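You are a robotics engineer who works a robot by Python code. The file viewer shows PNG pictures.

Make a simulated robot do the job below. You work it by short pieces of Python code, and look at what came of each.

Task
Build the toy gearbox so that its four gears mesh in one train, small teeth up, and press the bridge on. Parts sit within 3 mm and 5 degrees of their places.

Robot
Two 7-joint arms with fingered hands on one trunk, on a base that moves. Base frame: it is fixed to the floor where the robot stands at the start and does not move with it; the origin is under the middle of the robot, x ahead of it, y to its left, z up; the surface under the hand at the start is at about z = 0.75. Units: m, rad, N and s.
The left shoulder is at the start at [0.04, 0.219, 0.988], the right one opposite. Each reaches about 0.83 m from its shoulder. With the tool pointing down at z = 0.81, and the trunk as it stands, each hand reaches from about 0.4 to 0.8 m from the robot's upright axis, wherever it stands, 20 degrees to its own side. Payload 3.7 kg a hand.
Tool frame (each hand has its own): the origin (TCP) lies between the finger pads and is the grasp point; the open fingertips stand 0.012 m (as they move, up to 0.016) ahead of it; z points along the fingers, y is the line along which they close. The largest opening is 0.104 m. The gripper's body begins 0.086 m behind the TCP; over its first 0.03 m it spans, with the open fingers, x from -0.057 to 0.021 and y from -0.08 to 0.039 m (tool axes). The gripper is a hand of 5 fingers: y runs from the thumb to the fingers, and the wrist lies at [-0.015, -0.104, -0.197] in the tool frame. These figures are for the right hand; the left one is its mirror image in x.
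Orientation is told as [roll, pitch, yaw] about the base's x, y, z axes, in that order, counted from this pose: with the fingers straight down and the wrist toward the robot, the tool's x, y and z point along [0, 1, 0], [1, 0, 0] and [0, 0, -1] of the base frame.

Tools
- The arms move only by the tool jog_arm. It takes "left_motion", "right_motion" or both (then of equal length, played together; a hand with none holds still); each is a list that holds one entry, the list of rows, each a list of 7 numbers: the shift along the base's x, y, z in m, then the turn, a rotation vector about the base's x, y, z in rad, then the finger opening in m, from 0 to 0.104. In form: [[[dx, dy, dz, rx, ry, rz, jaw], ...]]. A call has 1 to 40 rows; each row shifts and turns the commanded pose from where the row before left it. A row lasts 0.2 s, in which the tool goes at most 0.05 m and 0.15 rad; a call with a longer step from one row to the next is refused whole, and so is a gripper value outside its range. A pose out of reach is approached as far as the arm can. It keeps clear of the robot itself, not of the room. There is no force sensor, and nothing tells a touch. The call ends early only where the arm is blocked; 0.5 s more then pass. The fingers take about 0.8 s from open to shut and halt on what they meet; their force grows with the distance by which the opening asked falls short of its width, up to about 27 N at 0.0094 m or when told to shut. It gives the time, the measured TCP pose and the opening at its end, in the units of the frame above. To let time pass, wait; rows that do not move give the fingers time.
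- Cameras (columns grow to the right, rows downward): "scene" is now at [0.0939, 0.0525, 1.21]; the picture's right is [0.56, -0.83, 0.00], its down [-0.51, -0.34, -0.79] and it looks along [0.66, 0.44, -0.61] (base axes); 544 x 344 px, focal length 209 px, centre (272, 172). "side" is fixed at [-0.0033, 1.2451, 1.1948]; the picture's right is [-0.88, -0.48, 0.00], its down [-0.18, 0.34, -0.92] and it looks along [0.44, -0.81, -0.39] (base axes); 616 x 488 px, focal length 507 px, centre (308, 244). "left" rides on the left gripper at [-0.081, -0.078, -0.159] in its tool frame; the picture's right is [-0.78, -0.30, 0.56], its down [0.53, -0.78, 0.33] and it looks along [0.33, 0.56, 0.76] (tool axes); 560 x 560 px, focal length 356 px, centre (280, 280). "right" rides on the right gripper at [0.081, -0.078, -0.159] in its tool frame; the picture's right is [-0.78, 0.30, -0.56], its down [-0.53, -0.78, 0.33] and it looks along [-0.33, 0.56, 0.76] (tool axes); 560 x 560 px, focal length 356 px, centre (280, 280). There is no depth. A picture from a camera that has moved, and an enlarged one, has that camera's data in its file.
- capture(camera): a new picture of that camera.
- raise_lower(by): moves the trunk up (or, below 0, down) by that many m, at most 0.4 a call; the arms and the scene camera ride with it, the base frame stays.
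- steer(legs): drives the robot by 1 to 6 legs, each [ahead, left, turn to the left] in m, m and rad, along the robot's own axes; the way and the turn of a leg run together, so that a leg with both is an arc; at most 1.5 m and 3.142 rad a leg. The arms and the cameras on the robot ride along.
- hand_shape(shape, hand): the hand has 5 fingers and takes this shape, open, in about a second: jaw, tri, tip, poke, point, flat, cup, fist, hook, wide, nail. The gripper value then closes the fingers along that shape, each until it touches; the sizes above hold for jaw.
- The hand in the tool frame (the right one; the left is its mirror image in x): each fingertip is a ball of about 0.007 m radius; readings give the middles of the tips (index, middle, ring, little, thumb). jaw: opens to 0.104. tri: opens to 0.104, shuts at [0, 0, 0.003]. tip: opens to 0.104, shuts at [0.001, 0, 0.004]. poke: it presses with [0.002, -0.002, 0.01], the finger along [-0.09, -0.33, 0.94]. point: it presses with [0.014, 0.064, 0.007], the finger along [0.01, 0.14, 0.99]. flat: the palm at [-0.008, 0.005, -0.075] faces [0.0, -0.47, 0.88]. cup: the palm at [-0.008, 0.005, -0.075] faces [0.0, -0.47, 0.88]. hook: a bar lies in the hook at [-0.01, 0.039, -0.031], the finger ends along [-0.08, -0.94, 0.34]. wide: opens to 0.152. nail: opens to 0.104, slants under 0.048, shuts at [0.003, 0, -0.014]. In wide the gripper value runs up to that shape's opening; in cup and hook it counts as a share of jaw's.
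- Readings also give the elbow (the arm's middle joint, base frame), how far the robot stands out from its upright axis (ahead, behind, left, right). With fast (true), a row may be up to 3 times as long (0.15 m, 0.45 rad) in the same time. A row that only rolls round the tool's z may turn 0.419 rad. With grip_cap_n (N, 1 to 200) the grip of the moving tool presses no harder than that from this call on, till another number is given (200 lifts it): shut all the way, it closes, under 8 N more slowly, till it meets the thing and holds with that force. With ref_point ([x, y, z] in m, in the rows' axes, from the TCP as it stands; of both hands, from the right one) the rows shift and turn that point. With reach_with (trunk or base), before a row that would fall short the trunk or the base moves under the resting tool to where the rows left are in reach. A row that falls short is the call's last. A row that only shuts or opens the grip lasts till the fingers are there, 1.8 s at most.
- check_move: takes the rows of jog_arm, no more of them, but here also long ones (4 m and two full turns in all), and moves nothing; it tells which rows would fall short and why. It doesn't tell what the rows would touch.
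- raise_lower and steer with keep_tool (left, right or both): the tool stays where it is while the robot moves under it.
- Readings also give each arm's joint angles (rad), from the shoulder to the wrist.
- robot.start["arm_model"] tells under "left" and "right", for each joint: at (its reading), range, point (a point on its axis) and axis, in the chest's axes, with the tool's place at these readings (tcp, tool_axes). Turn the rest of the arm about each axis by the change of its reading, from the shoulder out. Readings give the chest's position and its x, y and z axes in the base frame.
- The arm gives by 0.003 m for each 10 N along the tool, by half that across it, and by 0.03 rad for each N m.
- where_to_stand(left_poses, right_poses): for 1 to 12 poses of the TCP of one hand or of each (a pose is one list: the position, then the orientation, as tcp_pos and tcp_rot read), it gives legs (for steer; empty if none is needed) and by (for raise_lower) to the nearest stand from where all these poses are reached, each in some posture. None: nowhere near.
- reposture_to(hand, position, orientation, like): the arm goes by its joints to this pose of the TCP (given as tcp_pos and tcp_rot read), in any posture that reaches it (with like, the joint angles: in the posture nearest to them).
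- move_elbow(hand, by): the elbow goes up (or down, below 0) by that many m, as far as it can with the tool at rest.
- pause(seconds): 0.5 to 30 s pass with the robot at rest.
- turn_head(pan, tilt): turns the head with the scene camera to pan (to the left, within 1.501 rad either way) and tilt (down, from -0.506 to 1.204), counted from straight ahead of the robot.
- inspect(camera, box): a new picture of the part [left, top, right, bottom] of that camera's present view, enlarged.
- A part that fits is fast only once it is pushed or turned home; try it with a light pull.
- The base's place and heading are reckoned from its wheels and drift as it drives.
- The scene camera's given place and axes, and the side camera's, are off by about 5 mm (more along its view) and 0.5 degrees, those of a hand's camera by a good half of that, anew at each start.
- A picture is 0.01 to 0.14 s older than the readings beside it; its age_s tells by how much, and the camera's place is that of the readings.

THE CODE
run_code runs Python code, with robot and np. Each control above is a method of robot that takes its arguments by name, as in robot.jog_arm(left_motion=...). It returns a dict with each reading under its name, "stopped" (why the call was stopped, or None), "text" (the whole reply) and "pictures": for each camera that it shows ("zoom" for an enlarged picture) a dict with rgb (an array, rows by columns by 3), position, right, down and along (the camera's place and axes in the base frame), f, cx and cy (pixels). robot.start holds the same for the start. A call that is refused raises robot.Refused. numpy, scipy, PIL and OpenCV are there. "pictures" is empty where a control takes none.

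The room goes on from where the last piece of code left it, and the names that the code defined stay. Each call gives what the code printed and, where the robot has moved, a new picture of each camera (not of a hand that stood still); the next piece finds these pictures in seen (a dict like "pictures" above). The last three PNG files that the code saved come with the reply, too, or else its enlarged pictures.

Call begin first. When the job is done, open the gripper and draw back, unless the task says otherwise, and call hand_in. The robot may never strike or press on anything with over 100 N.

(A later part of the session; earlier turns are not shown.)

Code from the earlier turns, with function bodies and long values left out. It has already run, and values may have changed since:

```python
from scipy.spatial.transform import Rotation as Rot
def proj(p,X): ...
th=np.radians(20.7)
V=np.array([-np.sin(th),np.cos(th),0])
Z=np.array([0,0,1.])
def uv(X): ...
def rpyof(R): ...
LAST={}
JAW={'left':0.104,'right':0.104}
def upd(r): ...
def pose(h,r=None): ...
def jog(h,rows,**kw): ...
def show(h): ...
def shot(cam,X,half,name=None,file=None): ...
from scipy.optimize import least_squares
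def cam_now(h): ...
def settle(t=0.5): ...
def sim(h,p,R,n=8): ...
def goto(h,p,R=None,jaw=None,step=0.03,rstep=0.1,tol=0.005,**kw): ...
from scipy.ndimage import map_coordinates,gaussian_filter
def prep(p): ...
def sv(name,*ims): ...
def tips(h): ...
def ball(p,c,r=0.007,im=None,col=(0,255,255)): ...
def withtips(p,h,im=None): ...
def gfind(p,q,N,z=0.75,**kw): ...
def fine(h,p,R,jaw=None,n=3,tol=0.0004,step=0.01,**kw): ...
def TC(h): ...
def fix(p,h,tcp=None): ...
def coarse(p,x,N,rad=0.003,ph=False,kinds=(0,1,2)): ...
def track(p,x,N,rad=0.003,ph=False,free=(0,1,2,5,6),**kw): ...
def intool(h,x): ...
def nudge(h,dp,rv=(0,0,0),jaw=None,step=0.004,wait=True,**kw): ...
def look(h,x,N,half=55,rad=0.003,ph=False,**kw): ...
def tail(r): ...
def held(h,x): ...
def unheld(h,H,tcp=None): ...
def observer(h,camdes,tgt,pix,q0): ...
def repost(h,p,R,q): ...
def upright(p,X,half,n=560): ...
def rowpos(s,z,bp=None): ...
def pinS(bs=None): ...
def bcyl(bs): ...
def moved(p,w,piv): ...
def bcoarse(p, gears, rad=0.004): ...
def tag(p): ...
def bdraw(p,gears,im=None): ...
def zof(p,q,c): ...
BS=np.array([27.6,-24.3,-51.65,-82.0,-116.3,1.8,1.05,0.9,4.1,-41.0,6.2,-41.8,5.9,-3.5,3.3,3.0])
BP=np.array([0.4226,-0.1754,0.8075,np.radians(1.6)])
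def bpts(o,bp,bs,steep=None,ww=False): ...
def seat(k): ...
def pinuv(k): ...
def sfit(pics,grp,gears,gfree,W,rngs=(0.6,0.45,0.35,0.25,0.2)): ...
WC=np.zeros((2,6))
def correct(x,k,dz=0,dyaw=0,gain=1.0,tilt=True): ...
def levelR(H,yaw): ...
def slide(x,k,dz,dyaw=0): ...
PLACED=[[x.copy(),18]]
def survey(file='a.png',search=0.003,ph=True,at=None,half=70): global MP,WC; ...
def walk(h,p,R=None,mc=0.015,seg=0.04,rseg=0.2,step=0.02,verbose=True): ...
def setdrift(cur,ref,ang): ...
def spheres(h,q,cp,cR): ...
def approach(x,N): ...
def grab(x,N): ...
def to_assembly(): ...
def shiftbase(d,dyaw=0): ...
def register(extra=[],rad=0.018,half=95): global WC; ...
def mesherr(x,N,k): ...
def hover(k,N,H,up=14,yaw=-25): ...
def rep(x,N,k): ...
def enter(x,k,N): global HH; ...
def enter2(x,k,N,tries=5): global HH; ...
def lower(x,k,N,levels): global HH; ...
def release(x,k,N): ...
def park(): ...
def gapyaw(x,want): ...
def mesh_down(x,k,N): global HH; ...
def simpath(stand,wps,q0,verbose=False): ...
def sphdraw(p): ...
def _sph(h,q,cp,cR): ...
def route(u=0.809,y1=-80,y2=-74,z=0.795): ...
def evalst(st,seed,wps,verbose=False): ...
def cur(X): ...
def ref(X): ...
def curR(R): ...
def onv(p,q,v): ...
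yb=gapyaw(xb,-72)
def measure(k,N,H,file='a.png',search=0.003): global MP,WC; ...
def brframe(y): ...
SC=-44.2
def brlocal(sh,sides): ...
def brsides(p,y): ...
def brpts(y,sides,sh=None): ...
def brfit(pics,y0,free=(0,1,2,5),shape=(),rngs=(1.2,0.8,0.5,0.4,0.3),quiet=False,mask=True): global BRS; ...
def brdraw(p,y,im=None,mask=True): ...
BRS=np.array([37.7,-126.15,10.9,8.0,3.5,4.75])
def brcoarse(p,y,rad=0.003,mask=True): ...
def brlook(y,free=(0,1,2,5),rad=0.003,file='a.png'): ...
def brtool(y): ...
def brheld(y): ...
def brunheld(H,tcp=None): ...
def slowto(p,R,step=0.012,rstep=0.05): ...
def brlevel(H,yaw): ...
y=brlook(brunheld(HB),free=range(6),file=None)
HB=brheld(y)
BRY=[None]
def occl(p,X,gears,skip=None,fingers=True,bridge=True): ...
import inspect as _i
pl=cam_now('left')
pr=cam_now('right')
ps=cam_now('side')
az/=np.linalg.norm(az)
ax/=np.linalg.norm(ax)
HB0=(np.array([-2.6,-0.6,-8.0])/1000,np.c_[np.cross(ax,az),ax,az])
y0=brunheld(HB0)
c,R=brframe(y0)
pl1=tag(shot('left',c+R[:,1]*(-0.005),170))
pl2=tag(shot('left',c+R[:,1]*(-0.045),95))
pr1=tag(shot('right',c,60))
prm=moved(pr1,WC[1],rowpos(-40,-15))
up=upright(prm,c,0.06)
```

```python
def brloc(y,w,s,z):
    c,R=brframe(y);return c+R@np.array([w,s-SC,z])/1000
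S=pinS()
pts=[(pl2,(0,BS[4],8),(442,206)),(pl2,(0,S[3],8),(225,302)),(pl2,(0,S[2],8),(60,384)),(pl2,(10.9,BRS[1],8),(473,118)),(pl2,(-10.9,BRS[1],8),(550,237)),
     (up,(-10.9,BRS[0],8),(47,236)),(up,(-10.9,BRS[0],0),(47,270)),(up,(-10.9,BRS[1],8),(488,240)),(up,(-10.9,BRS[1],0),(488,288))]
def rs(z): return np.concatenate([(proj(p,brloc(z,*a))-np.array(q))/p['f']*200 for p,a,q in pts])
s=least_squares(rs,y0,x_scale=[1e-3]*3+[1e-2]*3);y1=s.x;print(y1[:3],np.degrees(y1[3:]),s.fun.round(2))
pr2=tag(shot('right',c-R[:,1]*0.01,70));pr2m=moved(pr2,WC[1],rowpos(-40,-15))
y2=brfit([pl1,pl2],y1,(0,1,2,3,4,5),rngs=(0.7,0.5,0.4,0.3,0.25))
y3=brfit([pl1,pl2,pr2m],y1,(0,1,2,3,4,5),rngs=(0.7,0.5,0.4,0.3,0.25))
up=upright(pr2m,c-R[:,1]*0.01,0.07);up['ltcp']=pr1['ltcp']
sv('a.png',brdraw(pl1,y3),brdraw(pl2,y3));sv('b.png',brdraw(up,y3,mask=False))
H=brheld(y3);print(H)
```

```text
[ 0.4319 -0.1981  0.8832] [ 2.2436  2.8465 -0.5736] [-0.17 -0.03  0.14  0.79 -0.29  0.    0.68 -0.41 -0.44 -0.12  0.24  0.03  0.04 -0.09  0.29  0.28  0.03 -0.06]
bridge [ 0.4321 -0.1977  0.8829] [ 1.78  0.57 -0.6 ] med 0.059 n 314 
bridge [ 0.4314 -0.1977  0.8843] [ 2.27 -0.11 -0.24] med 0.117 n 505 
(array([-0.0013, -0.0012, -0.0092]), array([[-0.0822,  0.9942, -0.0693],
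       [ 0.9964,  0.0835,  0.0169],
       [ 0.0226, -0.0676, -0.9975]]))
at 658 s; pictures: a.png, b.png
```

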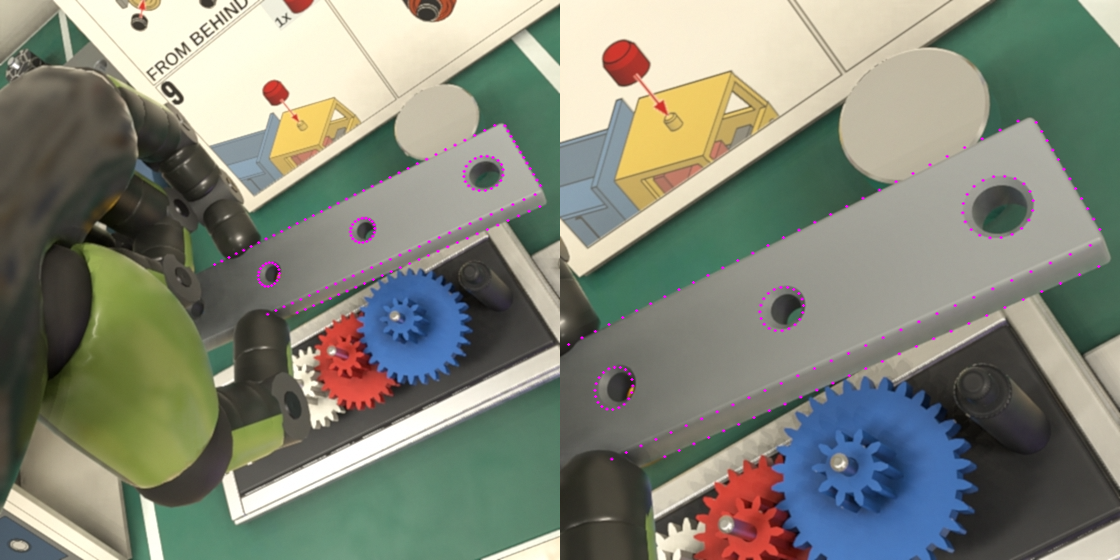

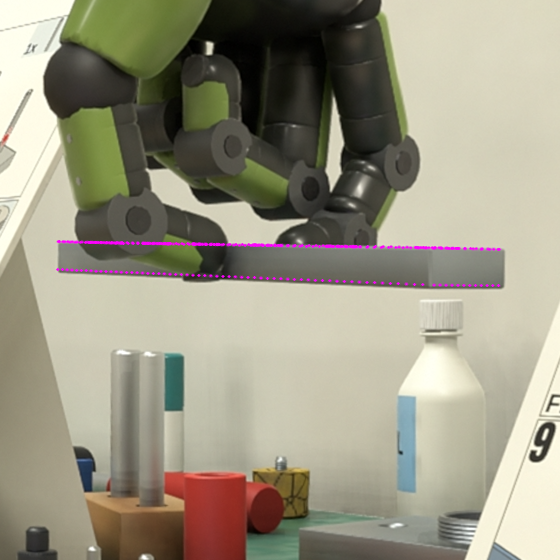

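```python
HB=brheld(y3);BRY[0]=y3
Rg=brlevel(HB,BP[3]);pg=rowpos(SC,22)-Rg@HB[0]
print(uv(pg),np.degrees(rpyof(Rg)-[0,0,th]),sim('left',pg,Rg,n=12))
P0,R0=pose('left')
slowto(pg+Z*(P0[2]-pg[2]-0.015),Rg,step=0.004,rstep=0.012);settle()
slowto(pg,Rg,step=0.004,rstep=0.012);settle();show('left')
def brsee(y,file='a.png',rad=0.003,quiet=False):
    global WC
    piv=rowpos(-40,-15);c,R=brframe(y)
    l1=tag(shot('left',c+R[:,1]*(-0.02)-Z*0.01,150));l2=tag(shot('left',c+R[:,1]*(-0.05),85));r=tag(shot('right',c-R[:,1]*0.01-Z*0.015,62))
    return l1,l2,r
y=brunheld(HB);BRY[0]=y
l1,l2,r=brsee(y)
rm=moved(r,WC[1],rowpos(-40,-15));up=upright(rm,brframe(y)[0]-V*0.01-Z*0.015,0.07);up['ltcp']=r['ltcp']
gs=[(a,b) for a,b in PLACED]
sv('a.png',brdraw(l1,y,bdraw(l1,gs)),brdraw(up,y,bdraw(up,gs),mask=False))
```

```text
[ 0.4306 -0.1739  0.822 ] [-3.9732 -0.967  10.2168] (np.float64(0.0986228342532127), np.float64(3.4464408991151826e-05), array([ 1.2142,  0.7691, -1.3786,  1.59  ,  0.7728, -1.0956,  1.1004]))
left uvz [ 0.4317 -0.1731  0.8216] rpy [-4.  -1.1 10.4] w 0.0153 q [1.229, 0.764, -1.396, 1.587, 0.773, -1.094, 1.112] elbow [0.0924 0.0215 1.0393]
at 664 s; pictures: scene, left, side, a.png
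```

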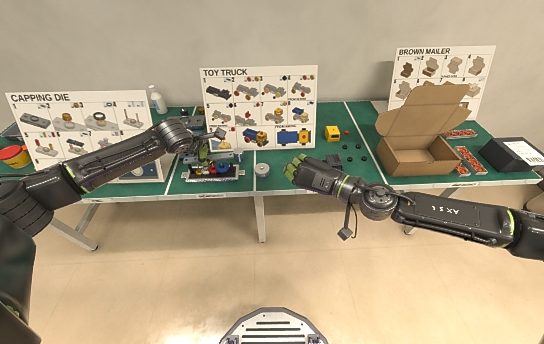

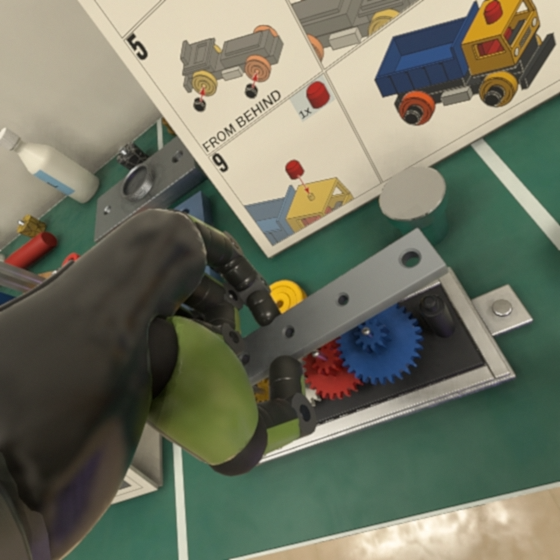

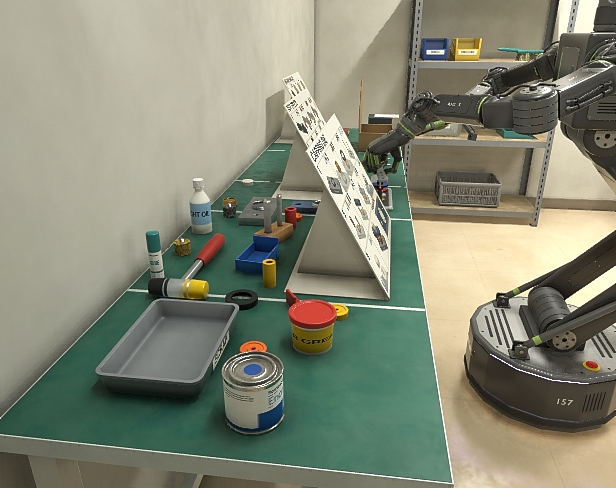

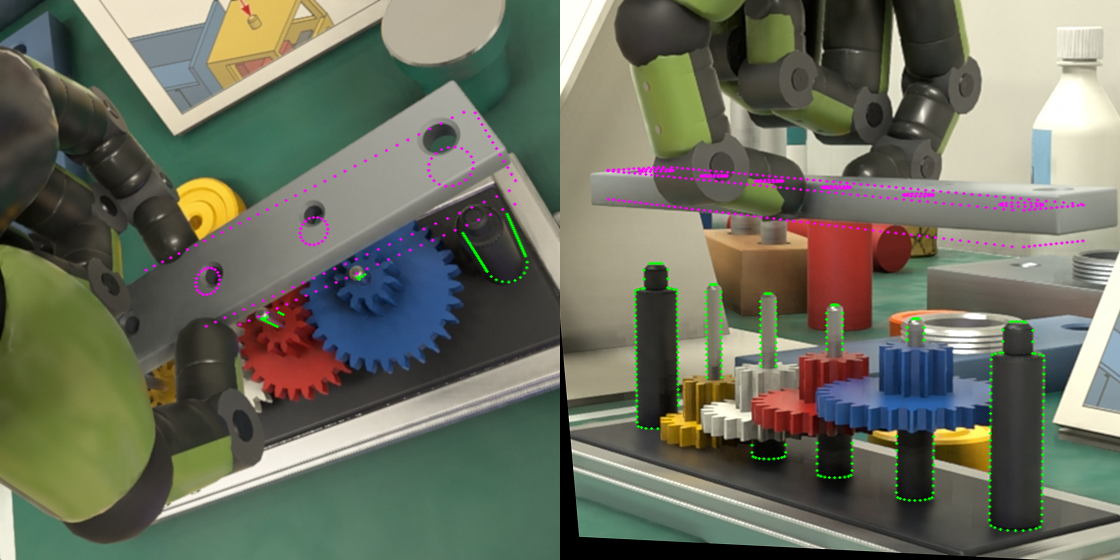

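```python
def brsearch(pics,y,yaws=np.arange(-9,9.1,0.5),pits=np.arange(-6,6.1,0.75),sig=4e-4,top=1):
    D=[]
    for p in pics:
        g=prep(p);gx=np.gradient(g,axis=1);gy=np.gradient(g,axis=0);sd=brsides(p,y);X,Tn,K=brpts(y,sd);m=~occl(p,X,[])
        sc=p['f']/np.mean((X-p['position'])@p['along']);J=[gaussian_filter(a.sum(2),max(0.7,sc*sig)) for a in(gx*gx,gy*gy,gx*gy)];D.append((p,sd,m,J,g.shape))
    out=[]
    for a in yaws:
        for b in pits:
            yy=y.copy();yy[5]+=np.radians(a);yy[3]+=np.radians(b);s=0
            for p,sd,m,J,shp in D:
                X,Tn,K=brpts(yy,sd);X=X[m];Tn=Tn[m];q=proj(p,X);t=proj(p,X+Tn*1e-4)-q;t/=np.linalg.norm(t,axis=1,keepdims=True);nx,ny=t[:,1],-t[:,0];Q=q.astype(int)
                ins=(Q[:,0]>=0)&(Q[:,1]>=0)&(Q[:,0]<shp[1])&(Q[:,1]<shp[0]);i=np.clip(Q[:,1],0,shp[0]-1);j=np.clip(Q[:,0],0,shp[1]-1)
                al=J[0][i,j]*nx*nx+J[1][i,j]*ny*ny+2*J[2][i,j]*nx*ny;tot=J[0][i,j]+J[1][i,j];s+=((2*al-tot)/(tot+1.5)*ins).sum()
            out.append((s,a,b,yy))
    out.sort(key=lambda o:-o[0]);return out[0][3]
ys=brsearch([l1,l2,rm],y);print(np.degrees(ys[3:]))
y4=brfit([l1,l2,rm],ys,(0,1,2,3,4,5),rngs=(1.2,0.8,0.5,0.4,0.3,0.25));print(brheld(y4))
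ims=[brdraw(l2,y4)]
for k in range(3):
    upd(robot.pause(seconds=0.7));l1,l2,r=brsee(y4);rm=moved(r,WC[1],rowpos(-40,-15))
    y5=brfit([l1,l2,rm],brsearch([l2,rm],y4),(0,1,2,3,4,5),rngs=(1.2,0.8,0.5,0.4,0.3,0.25));print(LAST['left_grip_width'],[ (k_,v_) for k_,v_ in LAST.items() if 'left' in k_ and 'tip' in k_]);ims.append(brdraw(l2,y5))
sv('a.png',*ims[:2]);sv('b.png',*ims[2:])
```

```text
[-1.515  -0.1264 11.0629]
bridge [ 0.4304 -0.1751  0.8313] [-1.32  0.56 11.23] med 0.109 n 524 
(array([-0.0025, -0.0015, -0.0096]), array([[ 0.0174,  0.9986, -0.049 ],
       [ 0.9993, -0.0158,  0.0328],
       [ 0.032 , -0.0495, -0.9983]]))
bridge [ 0.4304 -0.1752  0.8313] [-1.34  0.61 11.25] med 0.109 n 530 
0.0153 [('left_fingertips', [[-0.0032, 0.0154, -0.014], [0.0088, -0.0036, -0.0584], [0.0252, -0.0042, -0.0643], [0.0372, -0.0056, -0.07], [-0.0035, -0.0171, -0.014]])]
bridge [ 0.4304 -0.1752  0.8313] [-1.34  0.61 11.24] med 0.117 n 531 
0.0153 [('left_fingertips', [[-0.0032, 0.0154, -0.014], [0.0088, -0.0036, -0.0584], [0.0252, -0.0042, -0.0643], [0.0372, -0.0056, -0.07], [-0.0035, -0.0171, -0.014]])]
bridge [ 0.4304 -0.1752  0.8313] [-1.37  0.63 11.23] med 0.116 n 532 
0.0153 [('left_fingertips', [[-0.0032, 0.0154, -0.014], [0.0088, -0.0036, -0.0584], [0.0252, -0.0042, -0.0643], [0.0372, -0.0056, -0.07], [-0.0035, -0.0171, -0.014]])]
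at 666 s; pictures: scene, side, a.png, b.png
```

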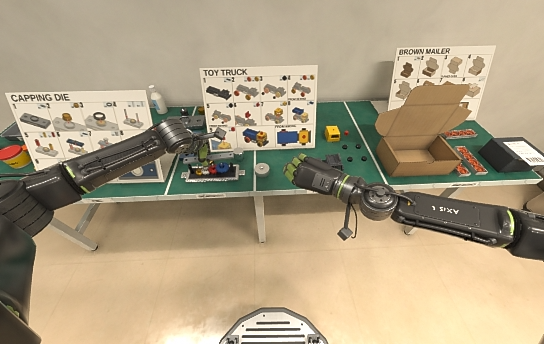

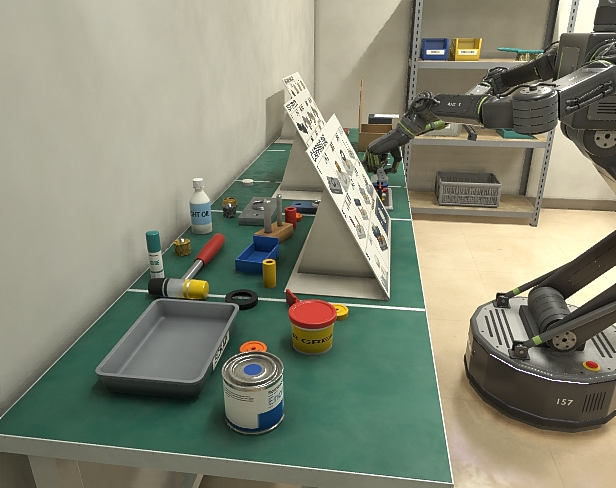

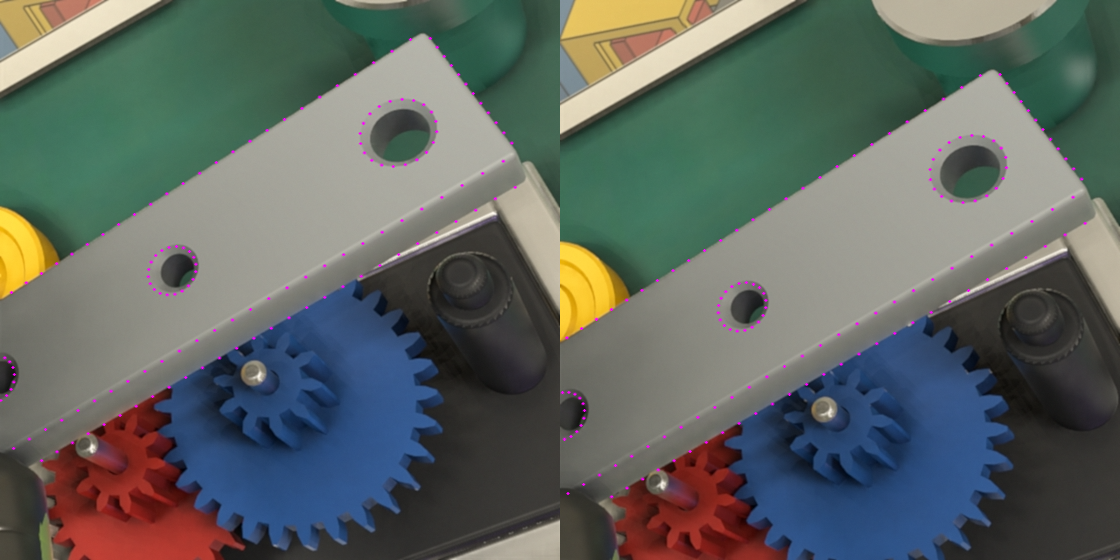

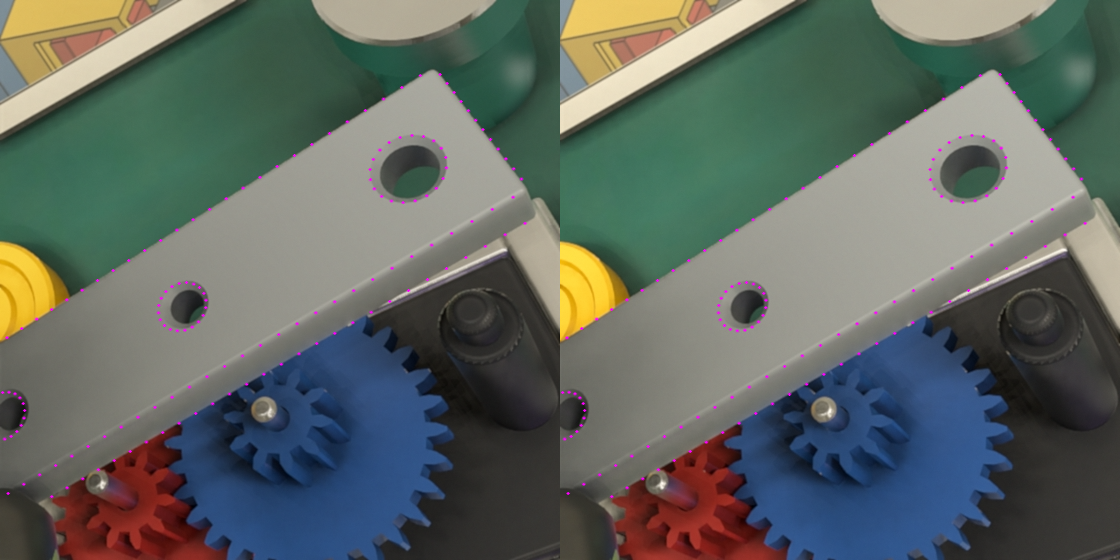

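```python
def brmeas(file=None,wide=True):
    global HB,yb
    y=brunheld(HB);BRY[0]=y;l1,l2,r=brsee(y);rm=moved(r,WC[1],rowpos(-40,-15))
    ys=brsearch([l2,rm],y) if wide else y
    yb=brfit([l1,l2,rm],ys,(0,1,2,3,4,5),rngs=(1.2,0.8,0.5,0.4,0.3),quiet=True);HB=brheld(yb);BRY[0]=yb
    ft=np.array(LAST['left_fingertips'])*1000
    print('bridge',yb[:3].round(4),np.degrees(yb[3:]).round(2),'tool',(HB[0]*1000).round(1),'yaw %.2f pitch %.2f roll %.2f'%tuple(np.degrees([HB[1][1,1],HB[1][2,1],HB[1][2,0]])),'tips',ft[0],ft[4],'w',LAST['left_grip_width'])
    if file:
        up=upright(rm,brframe(yb)[0]-V*0.01-Z*0.015,0.07);up['ltcp']=r['ltcp'];gs=[(a,b) for a,b in PLACED]
        sv(file,brdraw(l1,yb,bdraw(l1,gs)),brdraw(up,yb,bdraw(up,gs),mask=False))
HB=brheld(y5)
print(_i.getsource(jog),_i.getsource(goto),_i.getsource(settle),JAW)
for k in range(3):
    nudge('left',[0,0,0],Z*np.radians(-1.0));brmeas()
brmeas('a.png')
```

```text
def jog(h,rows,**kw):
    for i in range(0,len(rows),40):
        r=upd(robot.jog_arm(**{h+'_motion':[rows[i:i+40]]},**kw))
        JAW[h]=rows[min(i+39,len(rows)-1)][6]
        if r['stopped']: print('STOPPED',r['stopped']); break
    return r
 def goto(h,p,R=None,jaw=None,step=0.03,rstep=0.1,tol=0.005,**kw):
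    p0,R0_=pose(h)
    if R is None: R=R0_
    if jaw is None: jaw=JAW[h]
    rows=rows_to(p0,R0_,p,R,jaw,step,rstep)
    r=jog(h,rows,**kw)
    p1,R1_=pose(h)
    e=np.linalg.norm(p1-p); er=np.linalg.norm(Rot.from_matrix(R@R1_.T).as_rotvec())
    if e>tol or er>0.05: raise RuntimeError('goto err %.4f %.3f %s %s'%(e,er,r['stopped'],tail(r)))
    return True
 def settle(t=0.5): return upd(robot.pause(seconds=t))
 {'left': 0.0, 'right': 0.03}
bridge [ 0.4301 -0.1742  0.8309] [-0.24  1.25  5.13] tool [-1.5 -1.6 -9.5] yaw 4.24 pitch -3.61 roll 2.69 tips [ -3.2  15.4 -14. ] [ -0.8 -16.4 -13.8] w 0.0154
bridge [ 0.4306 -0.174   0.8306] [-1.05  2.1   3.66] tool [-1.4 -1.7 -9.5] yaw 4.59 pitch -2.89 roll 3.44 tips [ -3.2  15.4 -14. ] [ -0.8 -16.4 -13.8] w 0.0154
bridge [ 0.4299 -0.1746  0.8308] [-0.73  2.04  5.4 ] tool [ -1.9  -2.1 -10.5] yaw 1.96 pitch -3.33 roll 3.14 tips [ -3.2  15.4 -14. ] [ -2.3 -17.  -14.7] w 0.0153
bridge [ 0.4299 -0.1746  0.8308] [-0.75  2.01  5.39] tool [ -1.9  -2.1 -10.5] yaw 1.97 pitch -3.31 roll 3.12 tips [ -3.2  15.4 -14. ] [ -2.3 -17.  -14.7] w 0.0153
at 669 s; pictures: scene, left, side, a.png
```

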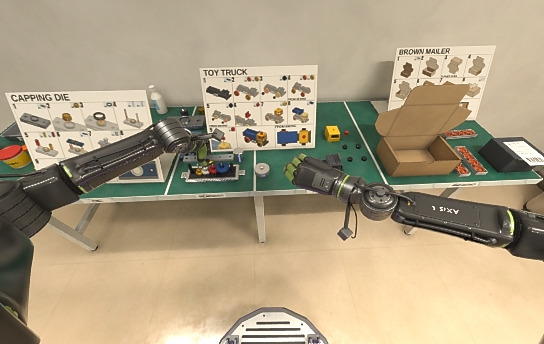

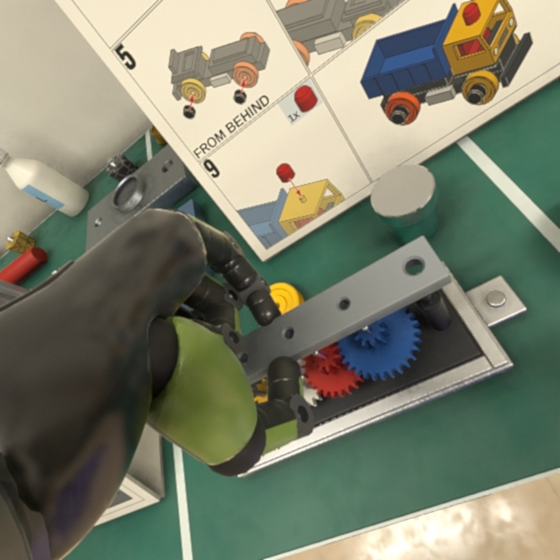

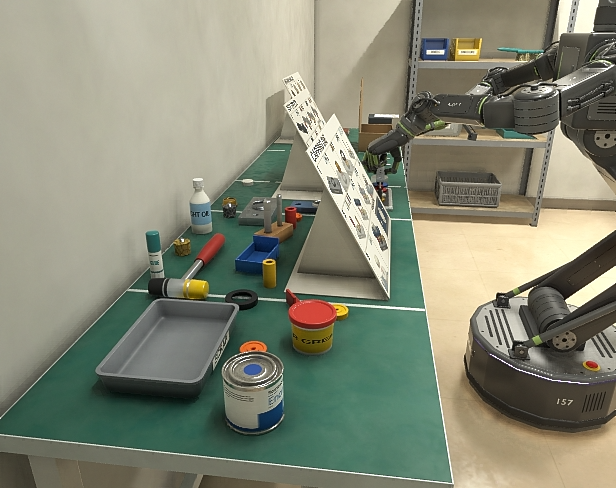

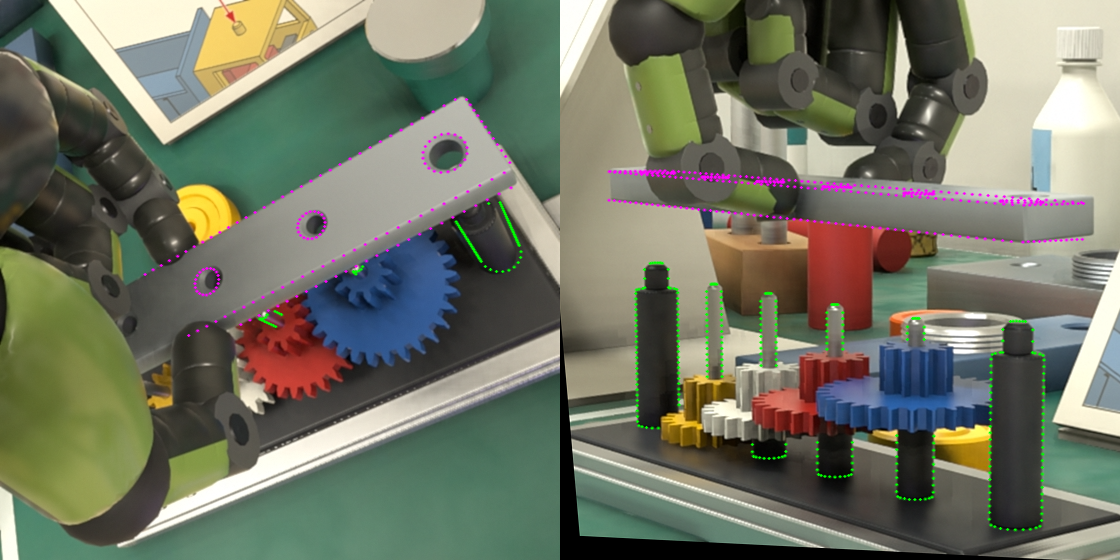

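```python
print('target',uv(rowpos(SC,0)),np.degrees(BP[3]))
r0=pose('right')[0];l0=pose('left')[0]
r=upd(robot.raise_lower(by=-0.008));print(r['text'][:200]);settle()
print('moved',uv(pose('right')[0]-r0)*1000,uv(pose('left')[0]-l0)*1000)
brmeas('a.png')
```

```text
target [ 0.4293 -0.1747  0.8092] 5.42608689378032
time_s: 669.6
left_tcp_pos: [0.4646, -0.0092, 0.8127]
left_tcp_rot: [-0.068, -0.016, 0.49]
left_grip_width: 0.0153
left_shape: nail
left_fingertips: [[-0.0032, 0.0154, -0.014], [0.0088, -0.0036, -0.05
moved [ 0.3117 -1.7213 -8.4   ] [ 1.0622 -1.1497 -7.3   ]
bridge [ 0.4317 -0.1757  0.8224] [-0.32  0.42  5.51] tool [-2.  -1.4 -9.3] yaw 1.85 pitch -3.59 roll 1.49 tips [ -3.2  15.4 -14. ] [ -2.3 -17.  -14.7] w 0.0153
at 670 s; pictures: scene, right, left, side, a.png
```

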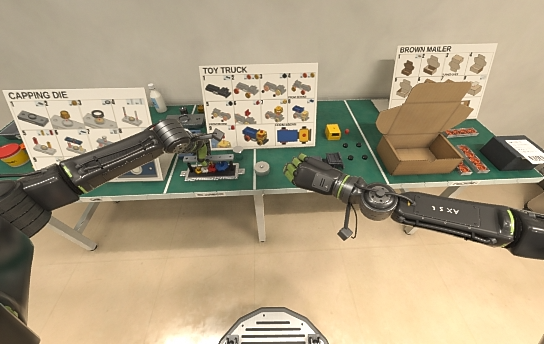

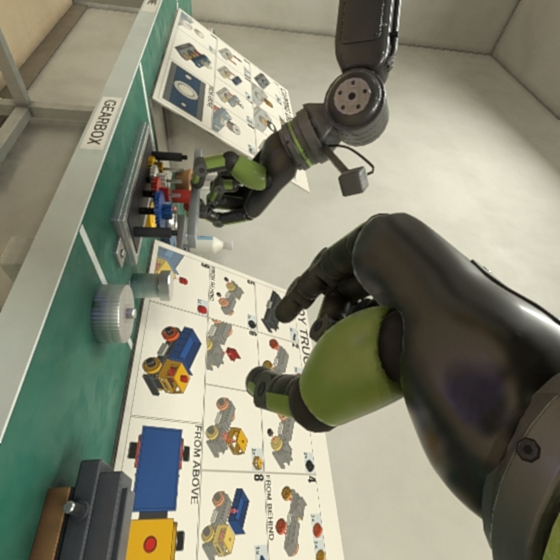

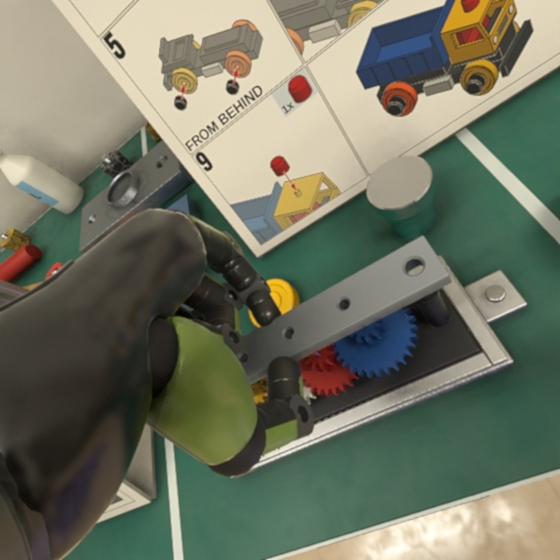

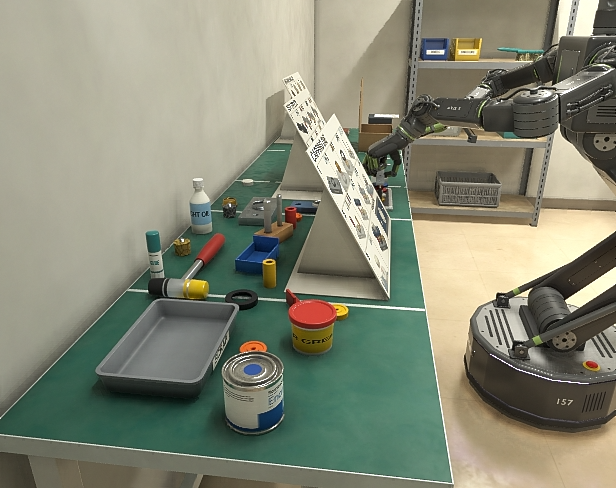

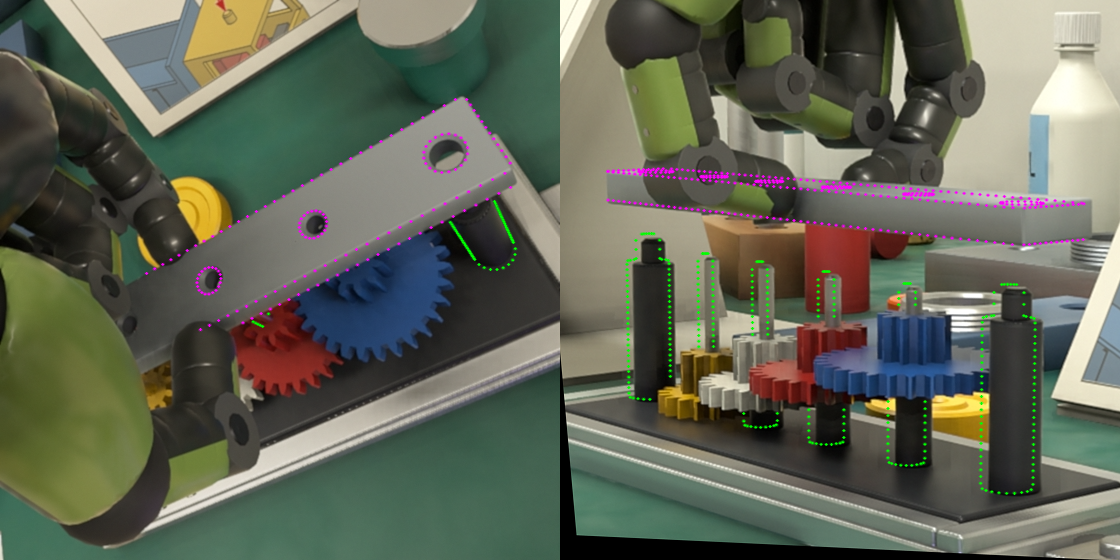

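```python
def brrel(file='a.png',wide=True,y=None,held=True):
    global HB,yb,WC,PM
    piv=rowpos(-40,-15);y=brunheld(HB) if y is None else y;BRY[0]=y;gs=[(a,b) for a,b in PLACED]
    c,R=brframe(y)
    l1=tag(shot('left',rowpos(-62,-14),135));l2=tag(shot('left',rowpos(-92,-12),75));r=tag(shot('right',rowpos(-54,-10),58))
    W=WC.copy();W[0]=0
    W[1,:3]+=bcoarse(moved(r,W[1],piv),gs,0.003);W[0,:3]+=bcoarse(l2,gs,0.002)
    _,W,pm,info=sfit([l1,l2,r],[0,0,1],gs,[()]*4,W,rngs=(1.0,0.7,0.5,0.35,0.25));WC=W;PM=pm
    y=y.copy();y[:3]+=uv(W[0,:3]) if held else 0
    ys=brsearch(pm[1:],y) if wide else y
    yb=brfit(pm,ys,(0,1,2,3,4,5),rngs=(1.2,0.8,0.5,0.4,0.3));BRY[0]=yb
    if held:
        y2=yb.copy();y2[:3]-=uv(W[0,:3]);HB=brheld(y2)
    print(' W',(W*1000).round(1).tolist(),info)
    Rr=Rot.from_euler('z',th+BP[3]).as_matrix()
    for nm,s in(('L',BS[0]),('mid',SC),('R',BS[4])): print('  ',nm,'(across, along, height over pin tips)',(Rr.T@(brloc(yb,0,s,0)-rowpos(s,0))*1000).round(2))
    ft=np.array(LAST['left_fingertips'])*1000;print('   tips',ft[0],ft[4],'w',LAST['left_grip_width'])
    if file:
        up=upright(pm[2],rowpos(-54,-8),0.07);up['ltcp']=r['ltcp']
        sv(file,brdraw(pm[1],yb,bdraw(pm[1],gs)),brdraw(up,yb,bdraw(up,gs),mask=False))
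brrel();brrel()
```

```text
bridge [ 0.4301 -0.1757  0.8238] [ 0.08 -0.34  5.84] med 0.129 n 485 
 W [[-1.5, -0.8, 1.6, -7.0, -6.2, -2.1], [-3.6, -5.4, 4.1, -2.9, 0.3, -4.9]] 62:0.12 130:0.07 209:0.07 61:0.08 120:0.04 207:0.05 302:0.11 116:0.10 142:0.09 156:0.11 230:0.08
   L (across, along, height over pin tips) [ 0.23 -1.01 14.69]
   mid (across, along, height over pin tips) [ 0.74 -1.01 14.64]
   R (across, along, height over pin tips) [ 1.26 -1.01 14.59]
   tips [ -3.2  15.4 -14. ] [ -2.3 -17.  -14.7] w 0.0153
bridge [ 0.4301 -0.1757  0.8238] [ 0.08 -0.39  5.83] med 0.126 n 483 
 W [[-1.5, -0.9, 1.7, -6.9, -6.3, -2.0], [-3.6, -5.2, 4.1, -3.0, 0.5, -4.7]] 62:0.12 130:0.07 211:0.07 61:0.08 120:0.04 211:0.05 302:0.11 116:0.10 142:0.08 156:0.10 230:0.08
   L (across, along, height over pin tips) [ 0.25 -1.02 14.68]
   mid (across, along, height over pin tips) [ 0.76 -1.02 14.63]
   R (across, along, height over pin tips) [ 1.27 -1.02 14.59]
   tips [ -3.2  15.4 -14. ] [ -2.3 -17.  -14.7] w 0.0153
at 670 s; pictures: a.png
```

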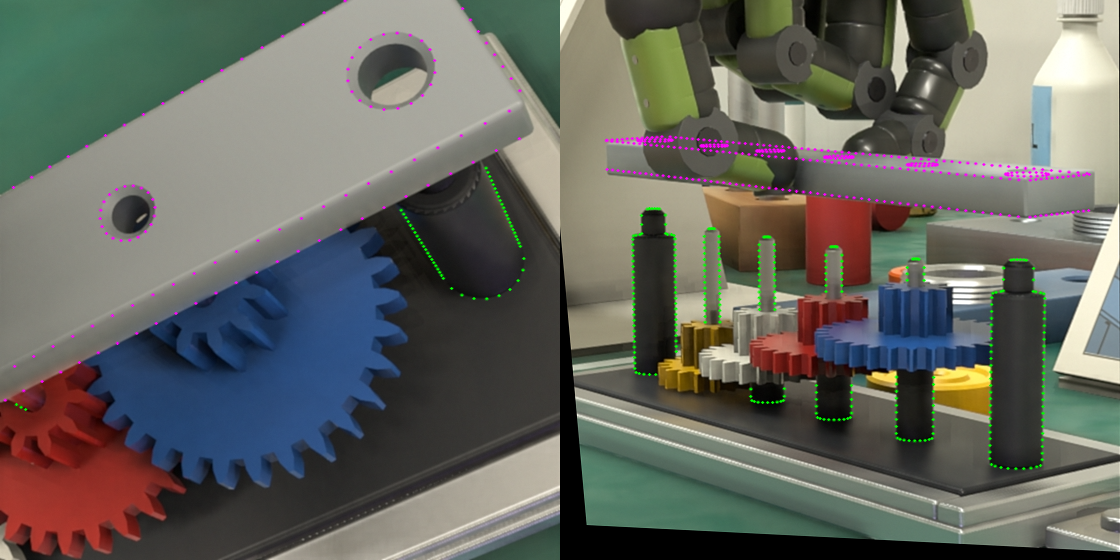

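```python
r=upd(robot.raise_lower(by=-0.007));settle();show('left');brrel()
```

```text
left uvz [ 0.4317 -0.1739  0.8057] rpy [-3.9 -0.9  7.4] w 0.0153 q [1.229, 0.773, -1.4, 1.578, 0.803, -1.056, 1.049] elbow [0.0902 0.0239 1.0282]
bridge [ 0.4304 -0.1757  0.8166] [-0.21 -0.39  5.68] med 0.118 n 484 
 W [[-0.1, -0.6, 2.1, -6.8, -4.8, -1.9], [-4.3, -5.9, 3.7, -3.3, 0.8, -5.0]] 41:0.10 87:0.08 164:0.06 42:0.08 72:0.04 165:0.05 291:0.10 116:0.12 141:0.11 158:0.12 231:0.11
   L (across, along, height over pin tips) [ 0.67 -1.07  7.13]
   mid (across, along, height over pin tips) [ 0.98 -1.07  7.45]
   R (across, along, height over pin tips) [ 1.3  -1.07  7.77]
   tips [ -3.2  15.4 -14. ] [ -2.3 -17.  -14.7] w 0.0153
at 671 s; pictures: scene, right, left, side, a.png
```

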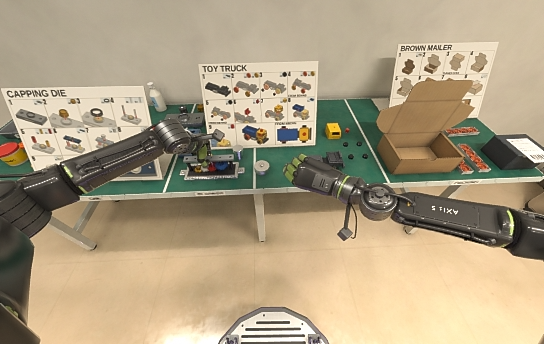

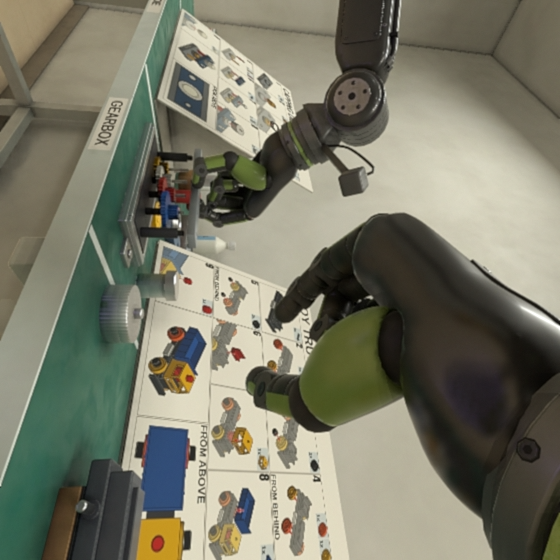

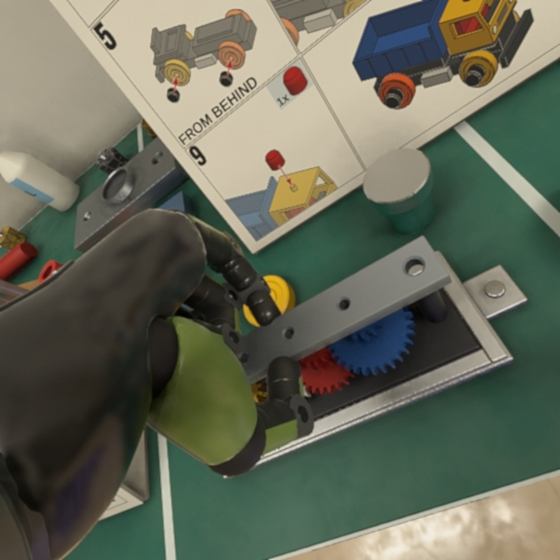

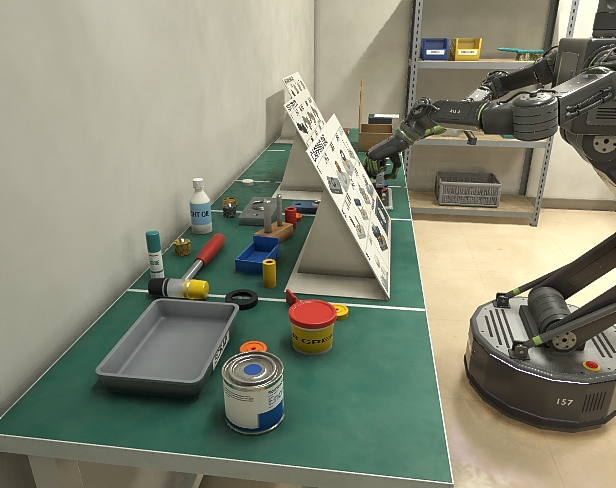

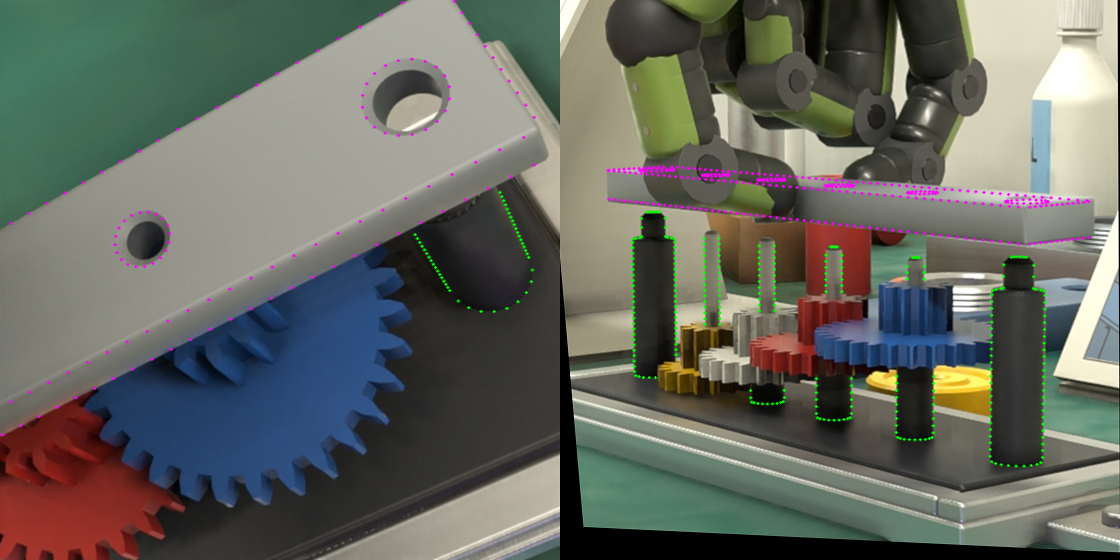

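```python
r=upd(robot.raise_lower(by=-0.004));settle();show('left');brrel('b.png')
r=upd(robot.raise_lower(by=-0.003));settle();show('left');brrel()
```

```text
left uvz [ 0.4316 -0.1751  0.8021] rpy [-3.9 -0.9  7.4] w 0.0153 q [1.234, 0.775, -1.401, 1.58, 0.806, -1.058, 1.049] elbow [0.0909 0.0249 1.021 ]
bridge [ 0.4303 -0.1759  0.8129] [-0.11 -0.61  5.65] med 0.122 n 489 
 W [[-0.3, 0.4, 1.7, -8.0, -3.6, -1.4], [-2.7, -3.2, 2.2, -2.5, 0.3, -3.5]] 35:0.09 69:0.07 147:0.07 36:0.06 50:0.04 148:0.05 257:0.10 116:0.14 141:0.14 157:0.11 234:0.11
   L (across, along, height over pin tips) [ 0.66 -1.21  3.48]
   mid (across, along, height over pin tips) [ 0.94 -1.21  3.69]
   R (across, along, height over pin tips) [ 1.22 -1.21  3.9 ]
   tips [ -3.2  15.4 -14. ] [ -2.3 -17.  -14.7] w 0.0153
left uvz [ 0.4313 -0.1729  0.8   ] rpy [-3.9 -0.9  7.4] w 0.0158 q [1.23, 0.775, -1.393, 1.581, 0.806, -1.061, 1.044] elbow [0.0889 0.0242 1.0176]
bridge [ 0.4292 -0.1747  0.8112] [ 0.1  -1.07  5.53] med 0.115 n 491 
 W [[-0.7, -0.8, 1.9, -7.2, -4.9, -2.6], [-2.7, -5.1, 3.5, -0.6, 0.7, -8.0]] 34:0.05 72:0.07 140:0.07 33:0.05 51:0.04 137:0.05 240:0.11 118:0.14 142:0.13 156:0.14 239:0.12
   L (across, along, height over pin tips) [-0.18  0.09  1.96]
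   mid (across, along, height over pin tips) [-0.05  0.09  1.97]
   R (across, along, height over pin tips) [0.08 0.09 1.98]
   tips [ -3.2  15.4 -14. ] [ -2.3 -17.  -14.7] w 0.0158
at 674 s; pictures: scene, right, left, side, b.png, a.png
```

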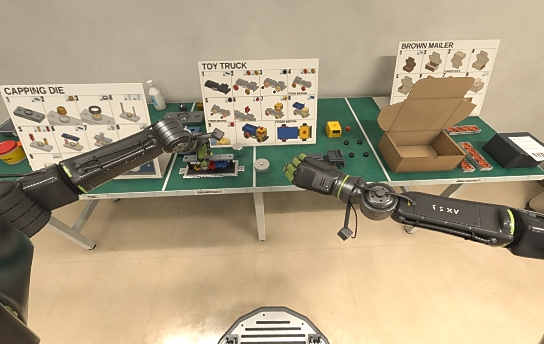

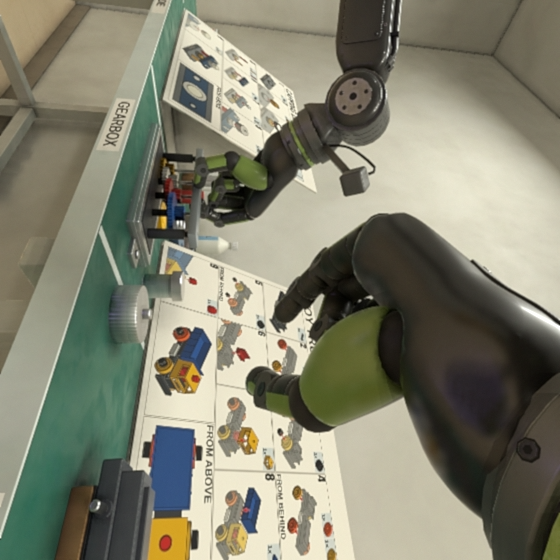

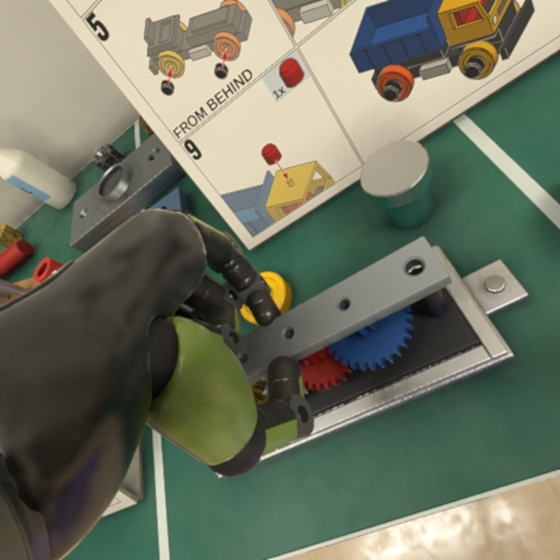

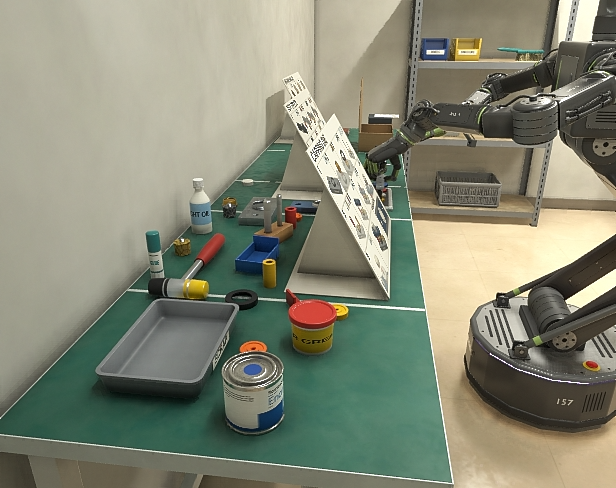

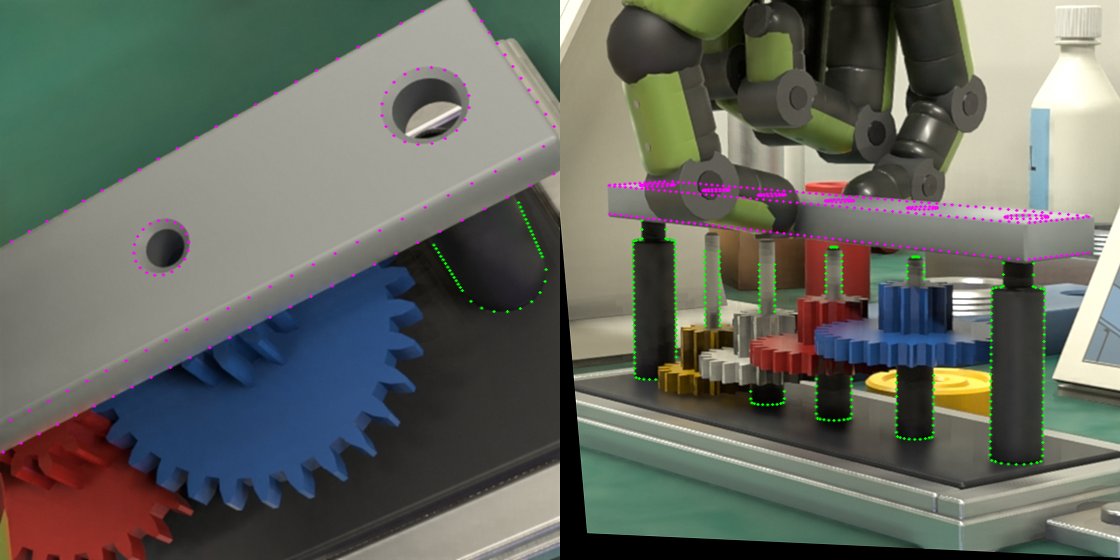

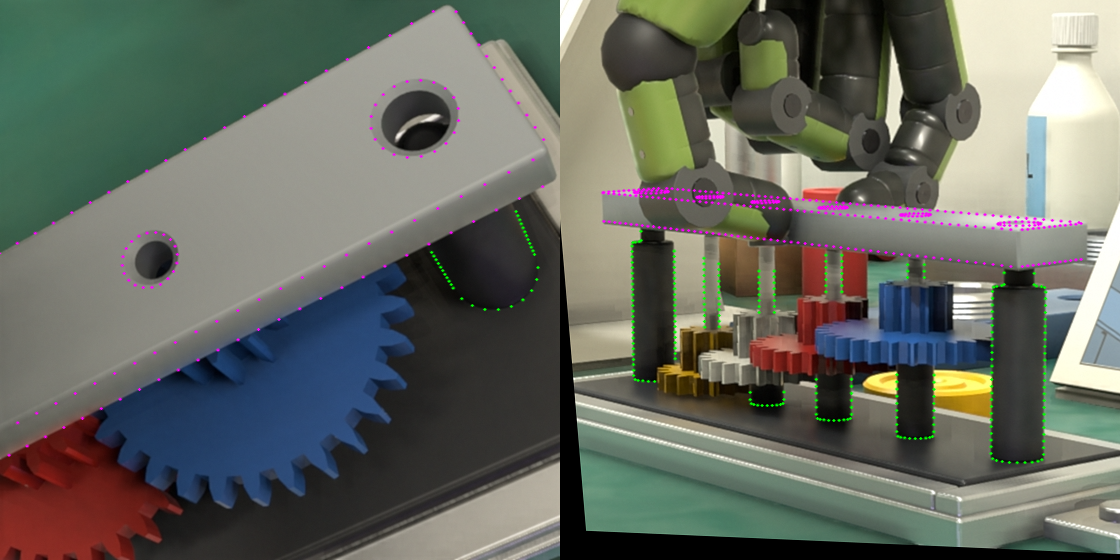

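```python
r=upd(robot.raise_lower(by=-0.0025));settle();show('left');brrel(wide=False)
```

```text
left uvz [ 0.4314 -0.1729  0.7998] rpy [-4.  -1.1  7.5] w 0.0161 q [1.229, 0.773, -1.393, 1.576, 0.806, -1.059, 1.044] elbow [0.0903 0.0223 1.015 ]
bridge [ 0.4294 -0.1747  0.8106] [-0.22 -1.36  5.39] med 0.097 n 489 
 W [[-0.6, -0.8, 1.8, -7.2, -3.9, -4.7], [-2.7, -5.0, 3.3, -1.6, 1.1, -7.0]] 33:0.07 72:0.08 139:0.06 34:0.05 50:0.04 139:0.05 242:0.11 118:0.14 140:0.15 156:0.14 236:0.12
   L (across, along, height over pin tips) [0.15 0.05 0.98]
   mid (across, along, height over pin tips) [0.1  0.05 1.42]
   R (across, along, height over pin tips) [0.04 0.05 1.87]
   tips [ -3.4  15.4 -13.5] [ -2.3 -17.  -14.7] w 0.0161
at 675 s; pictures: scene, side, a.png
```

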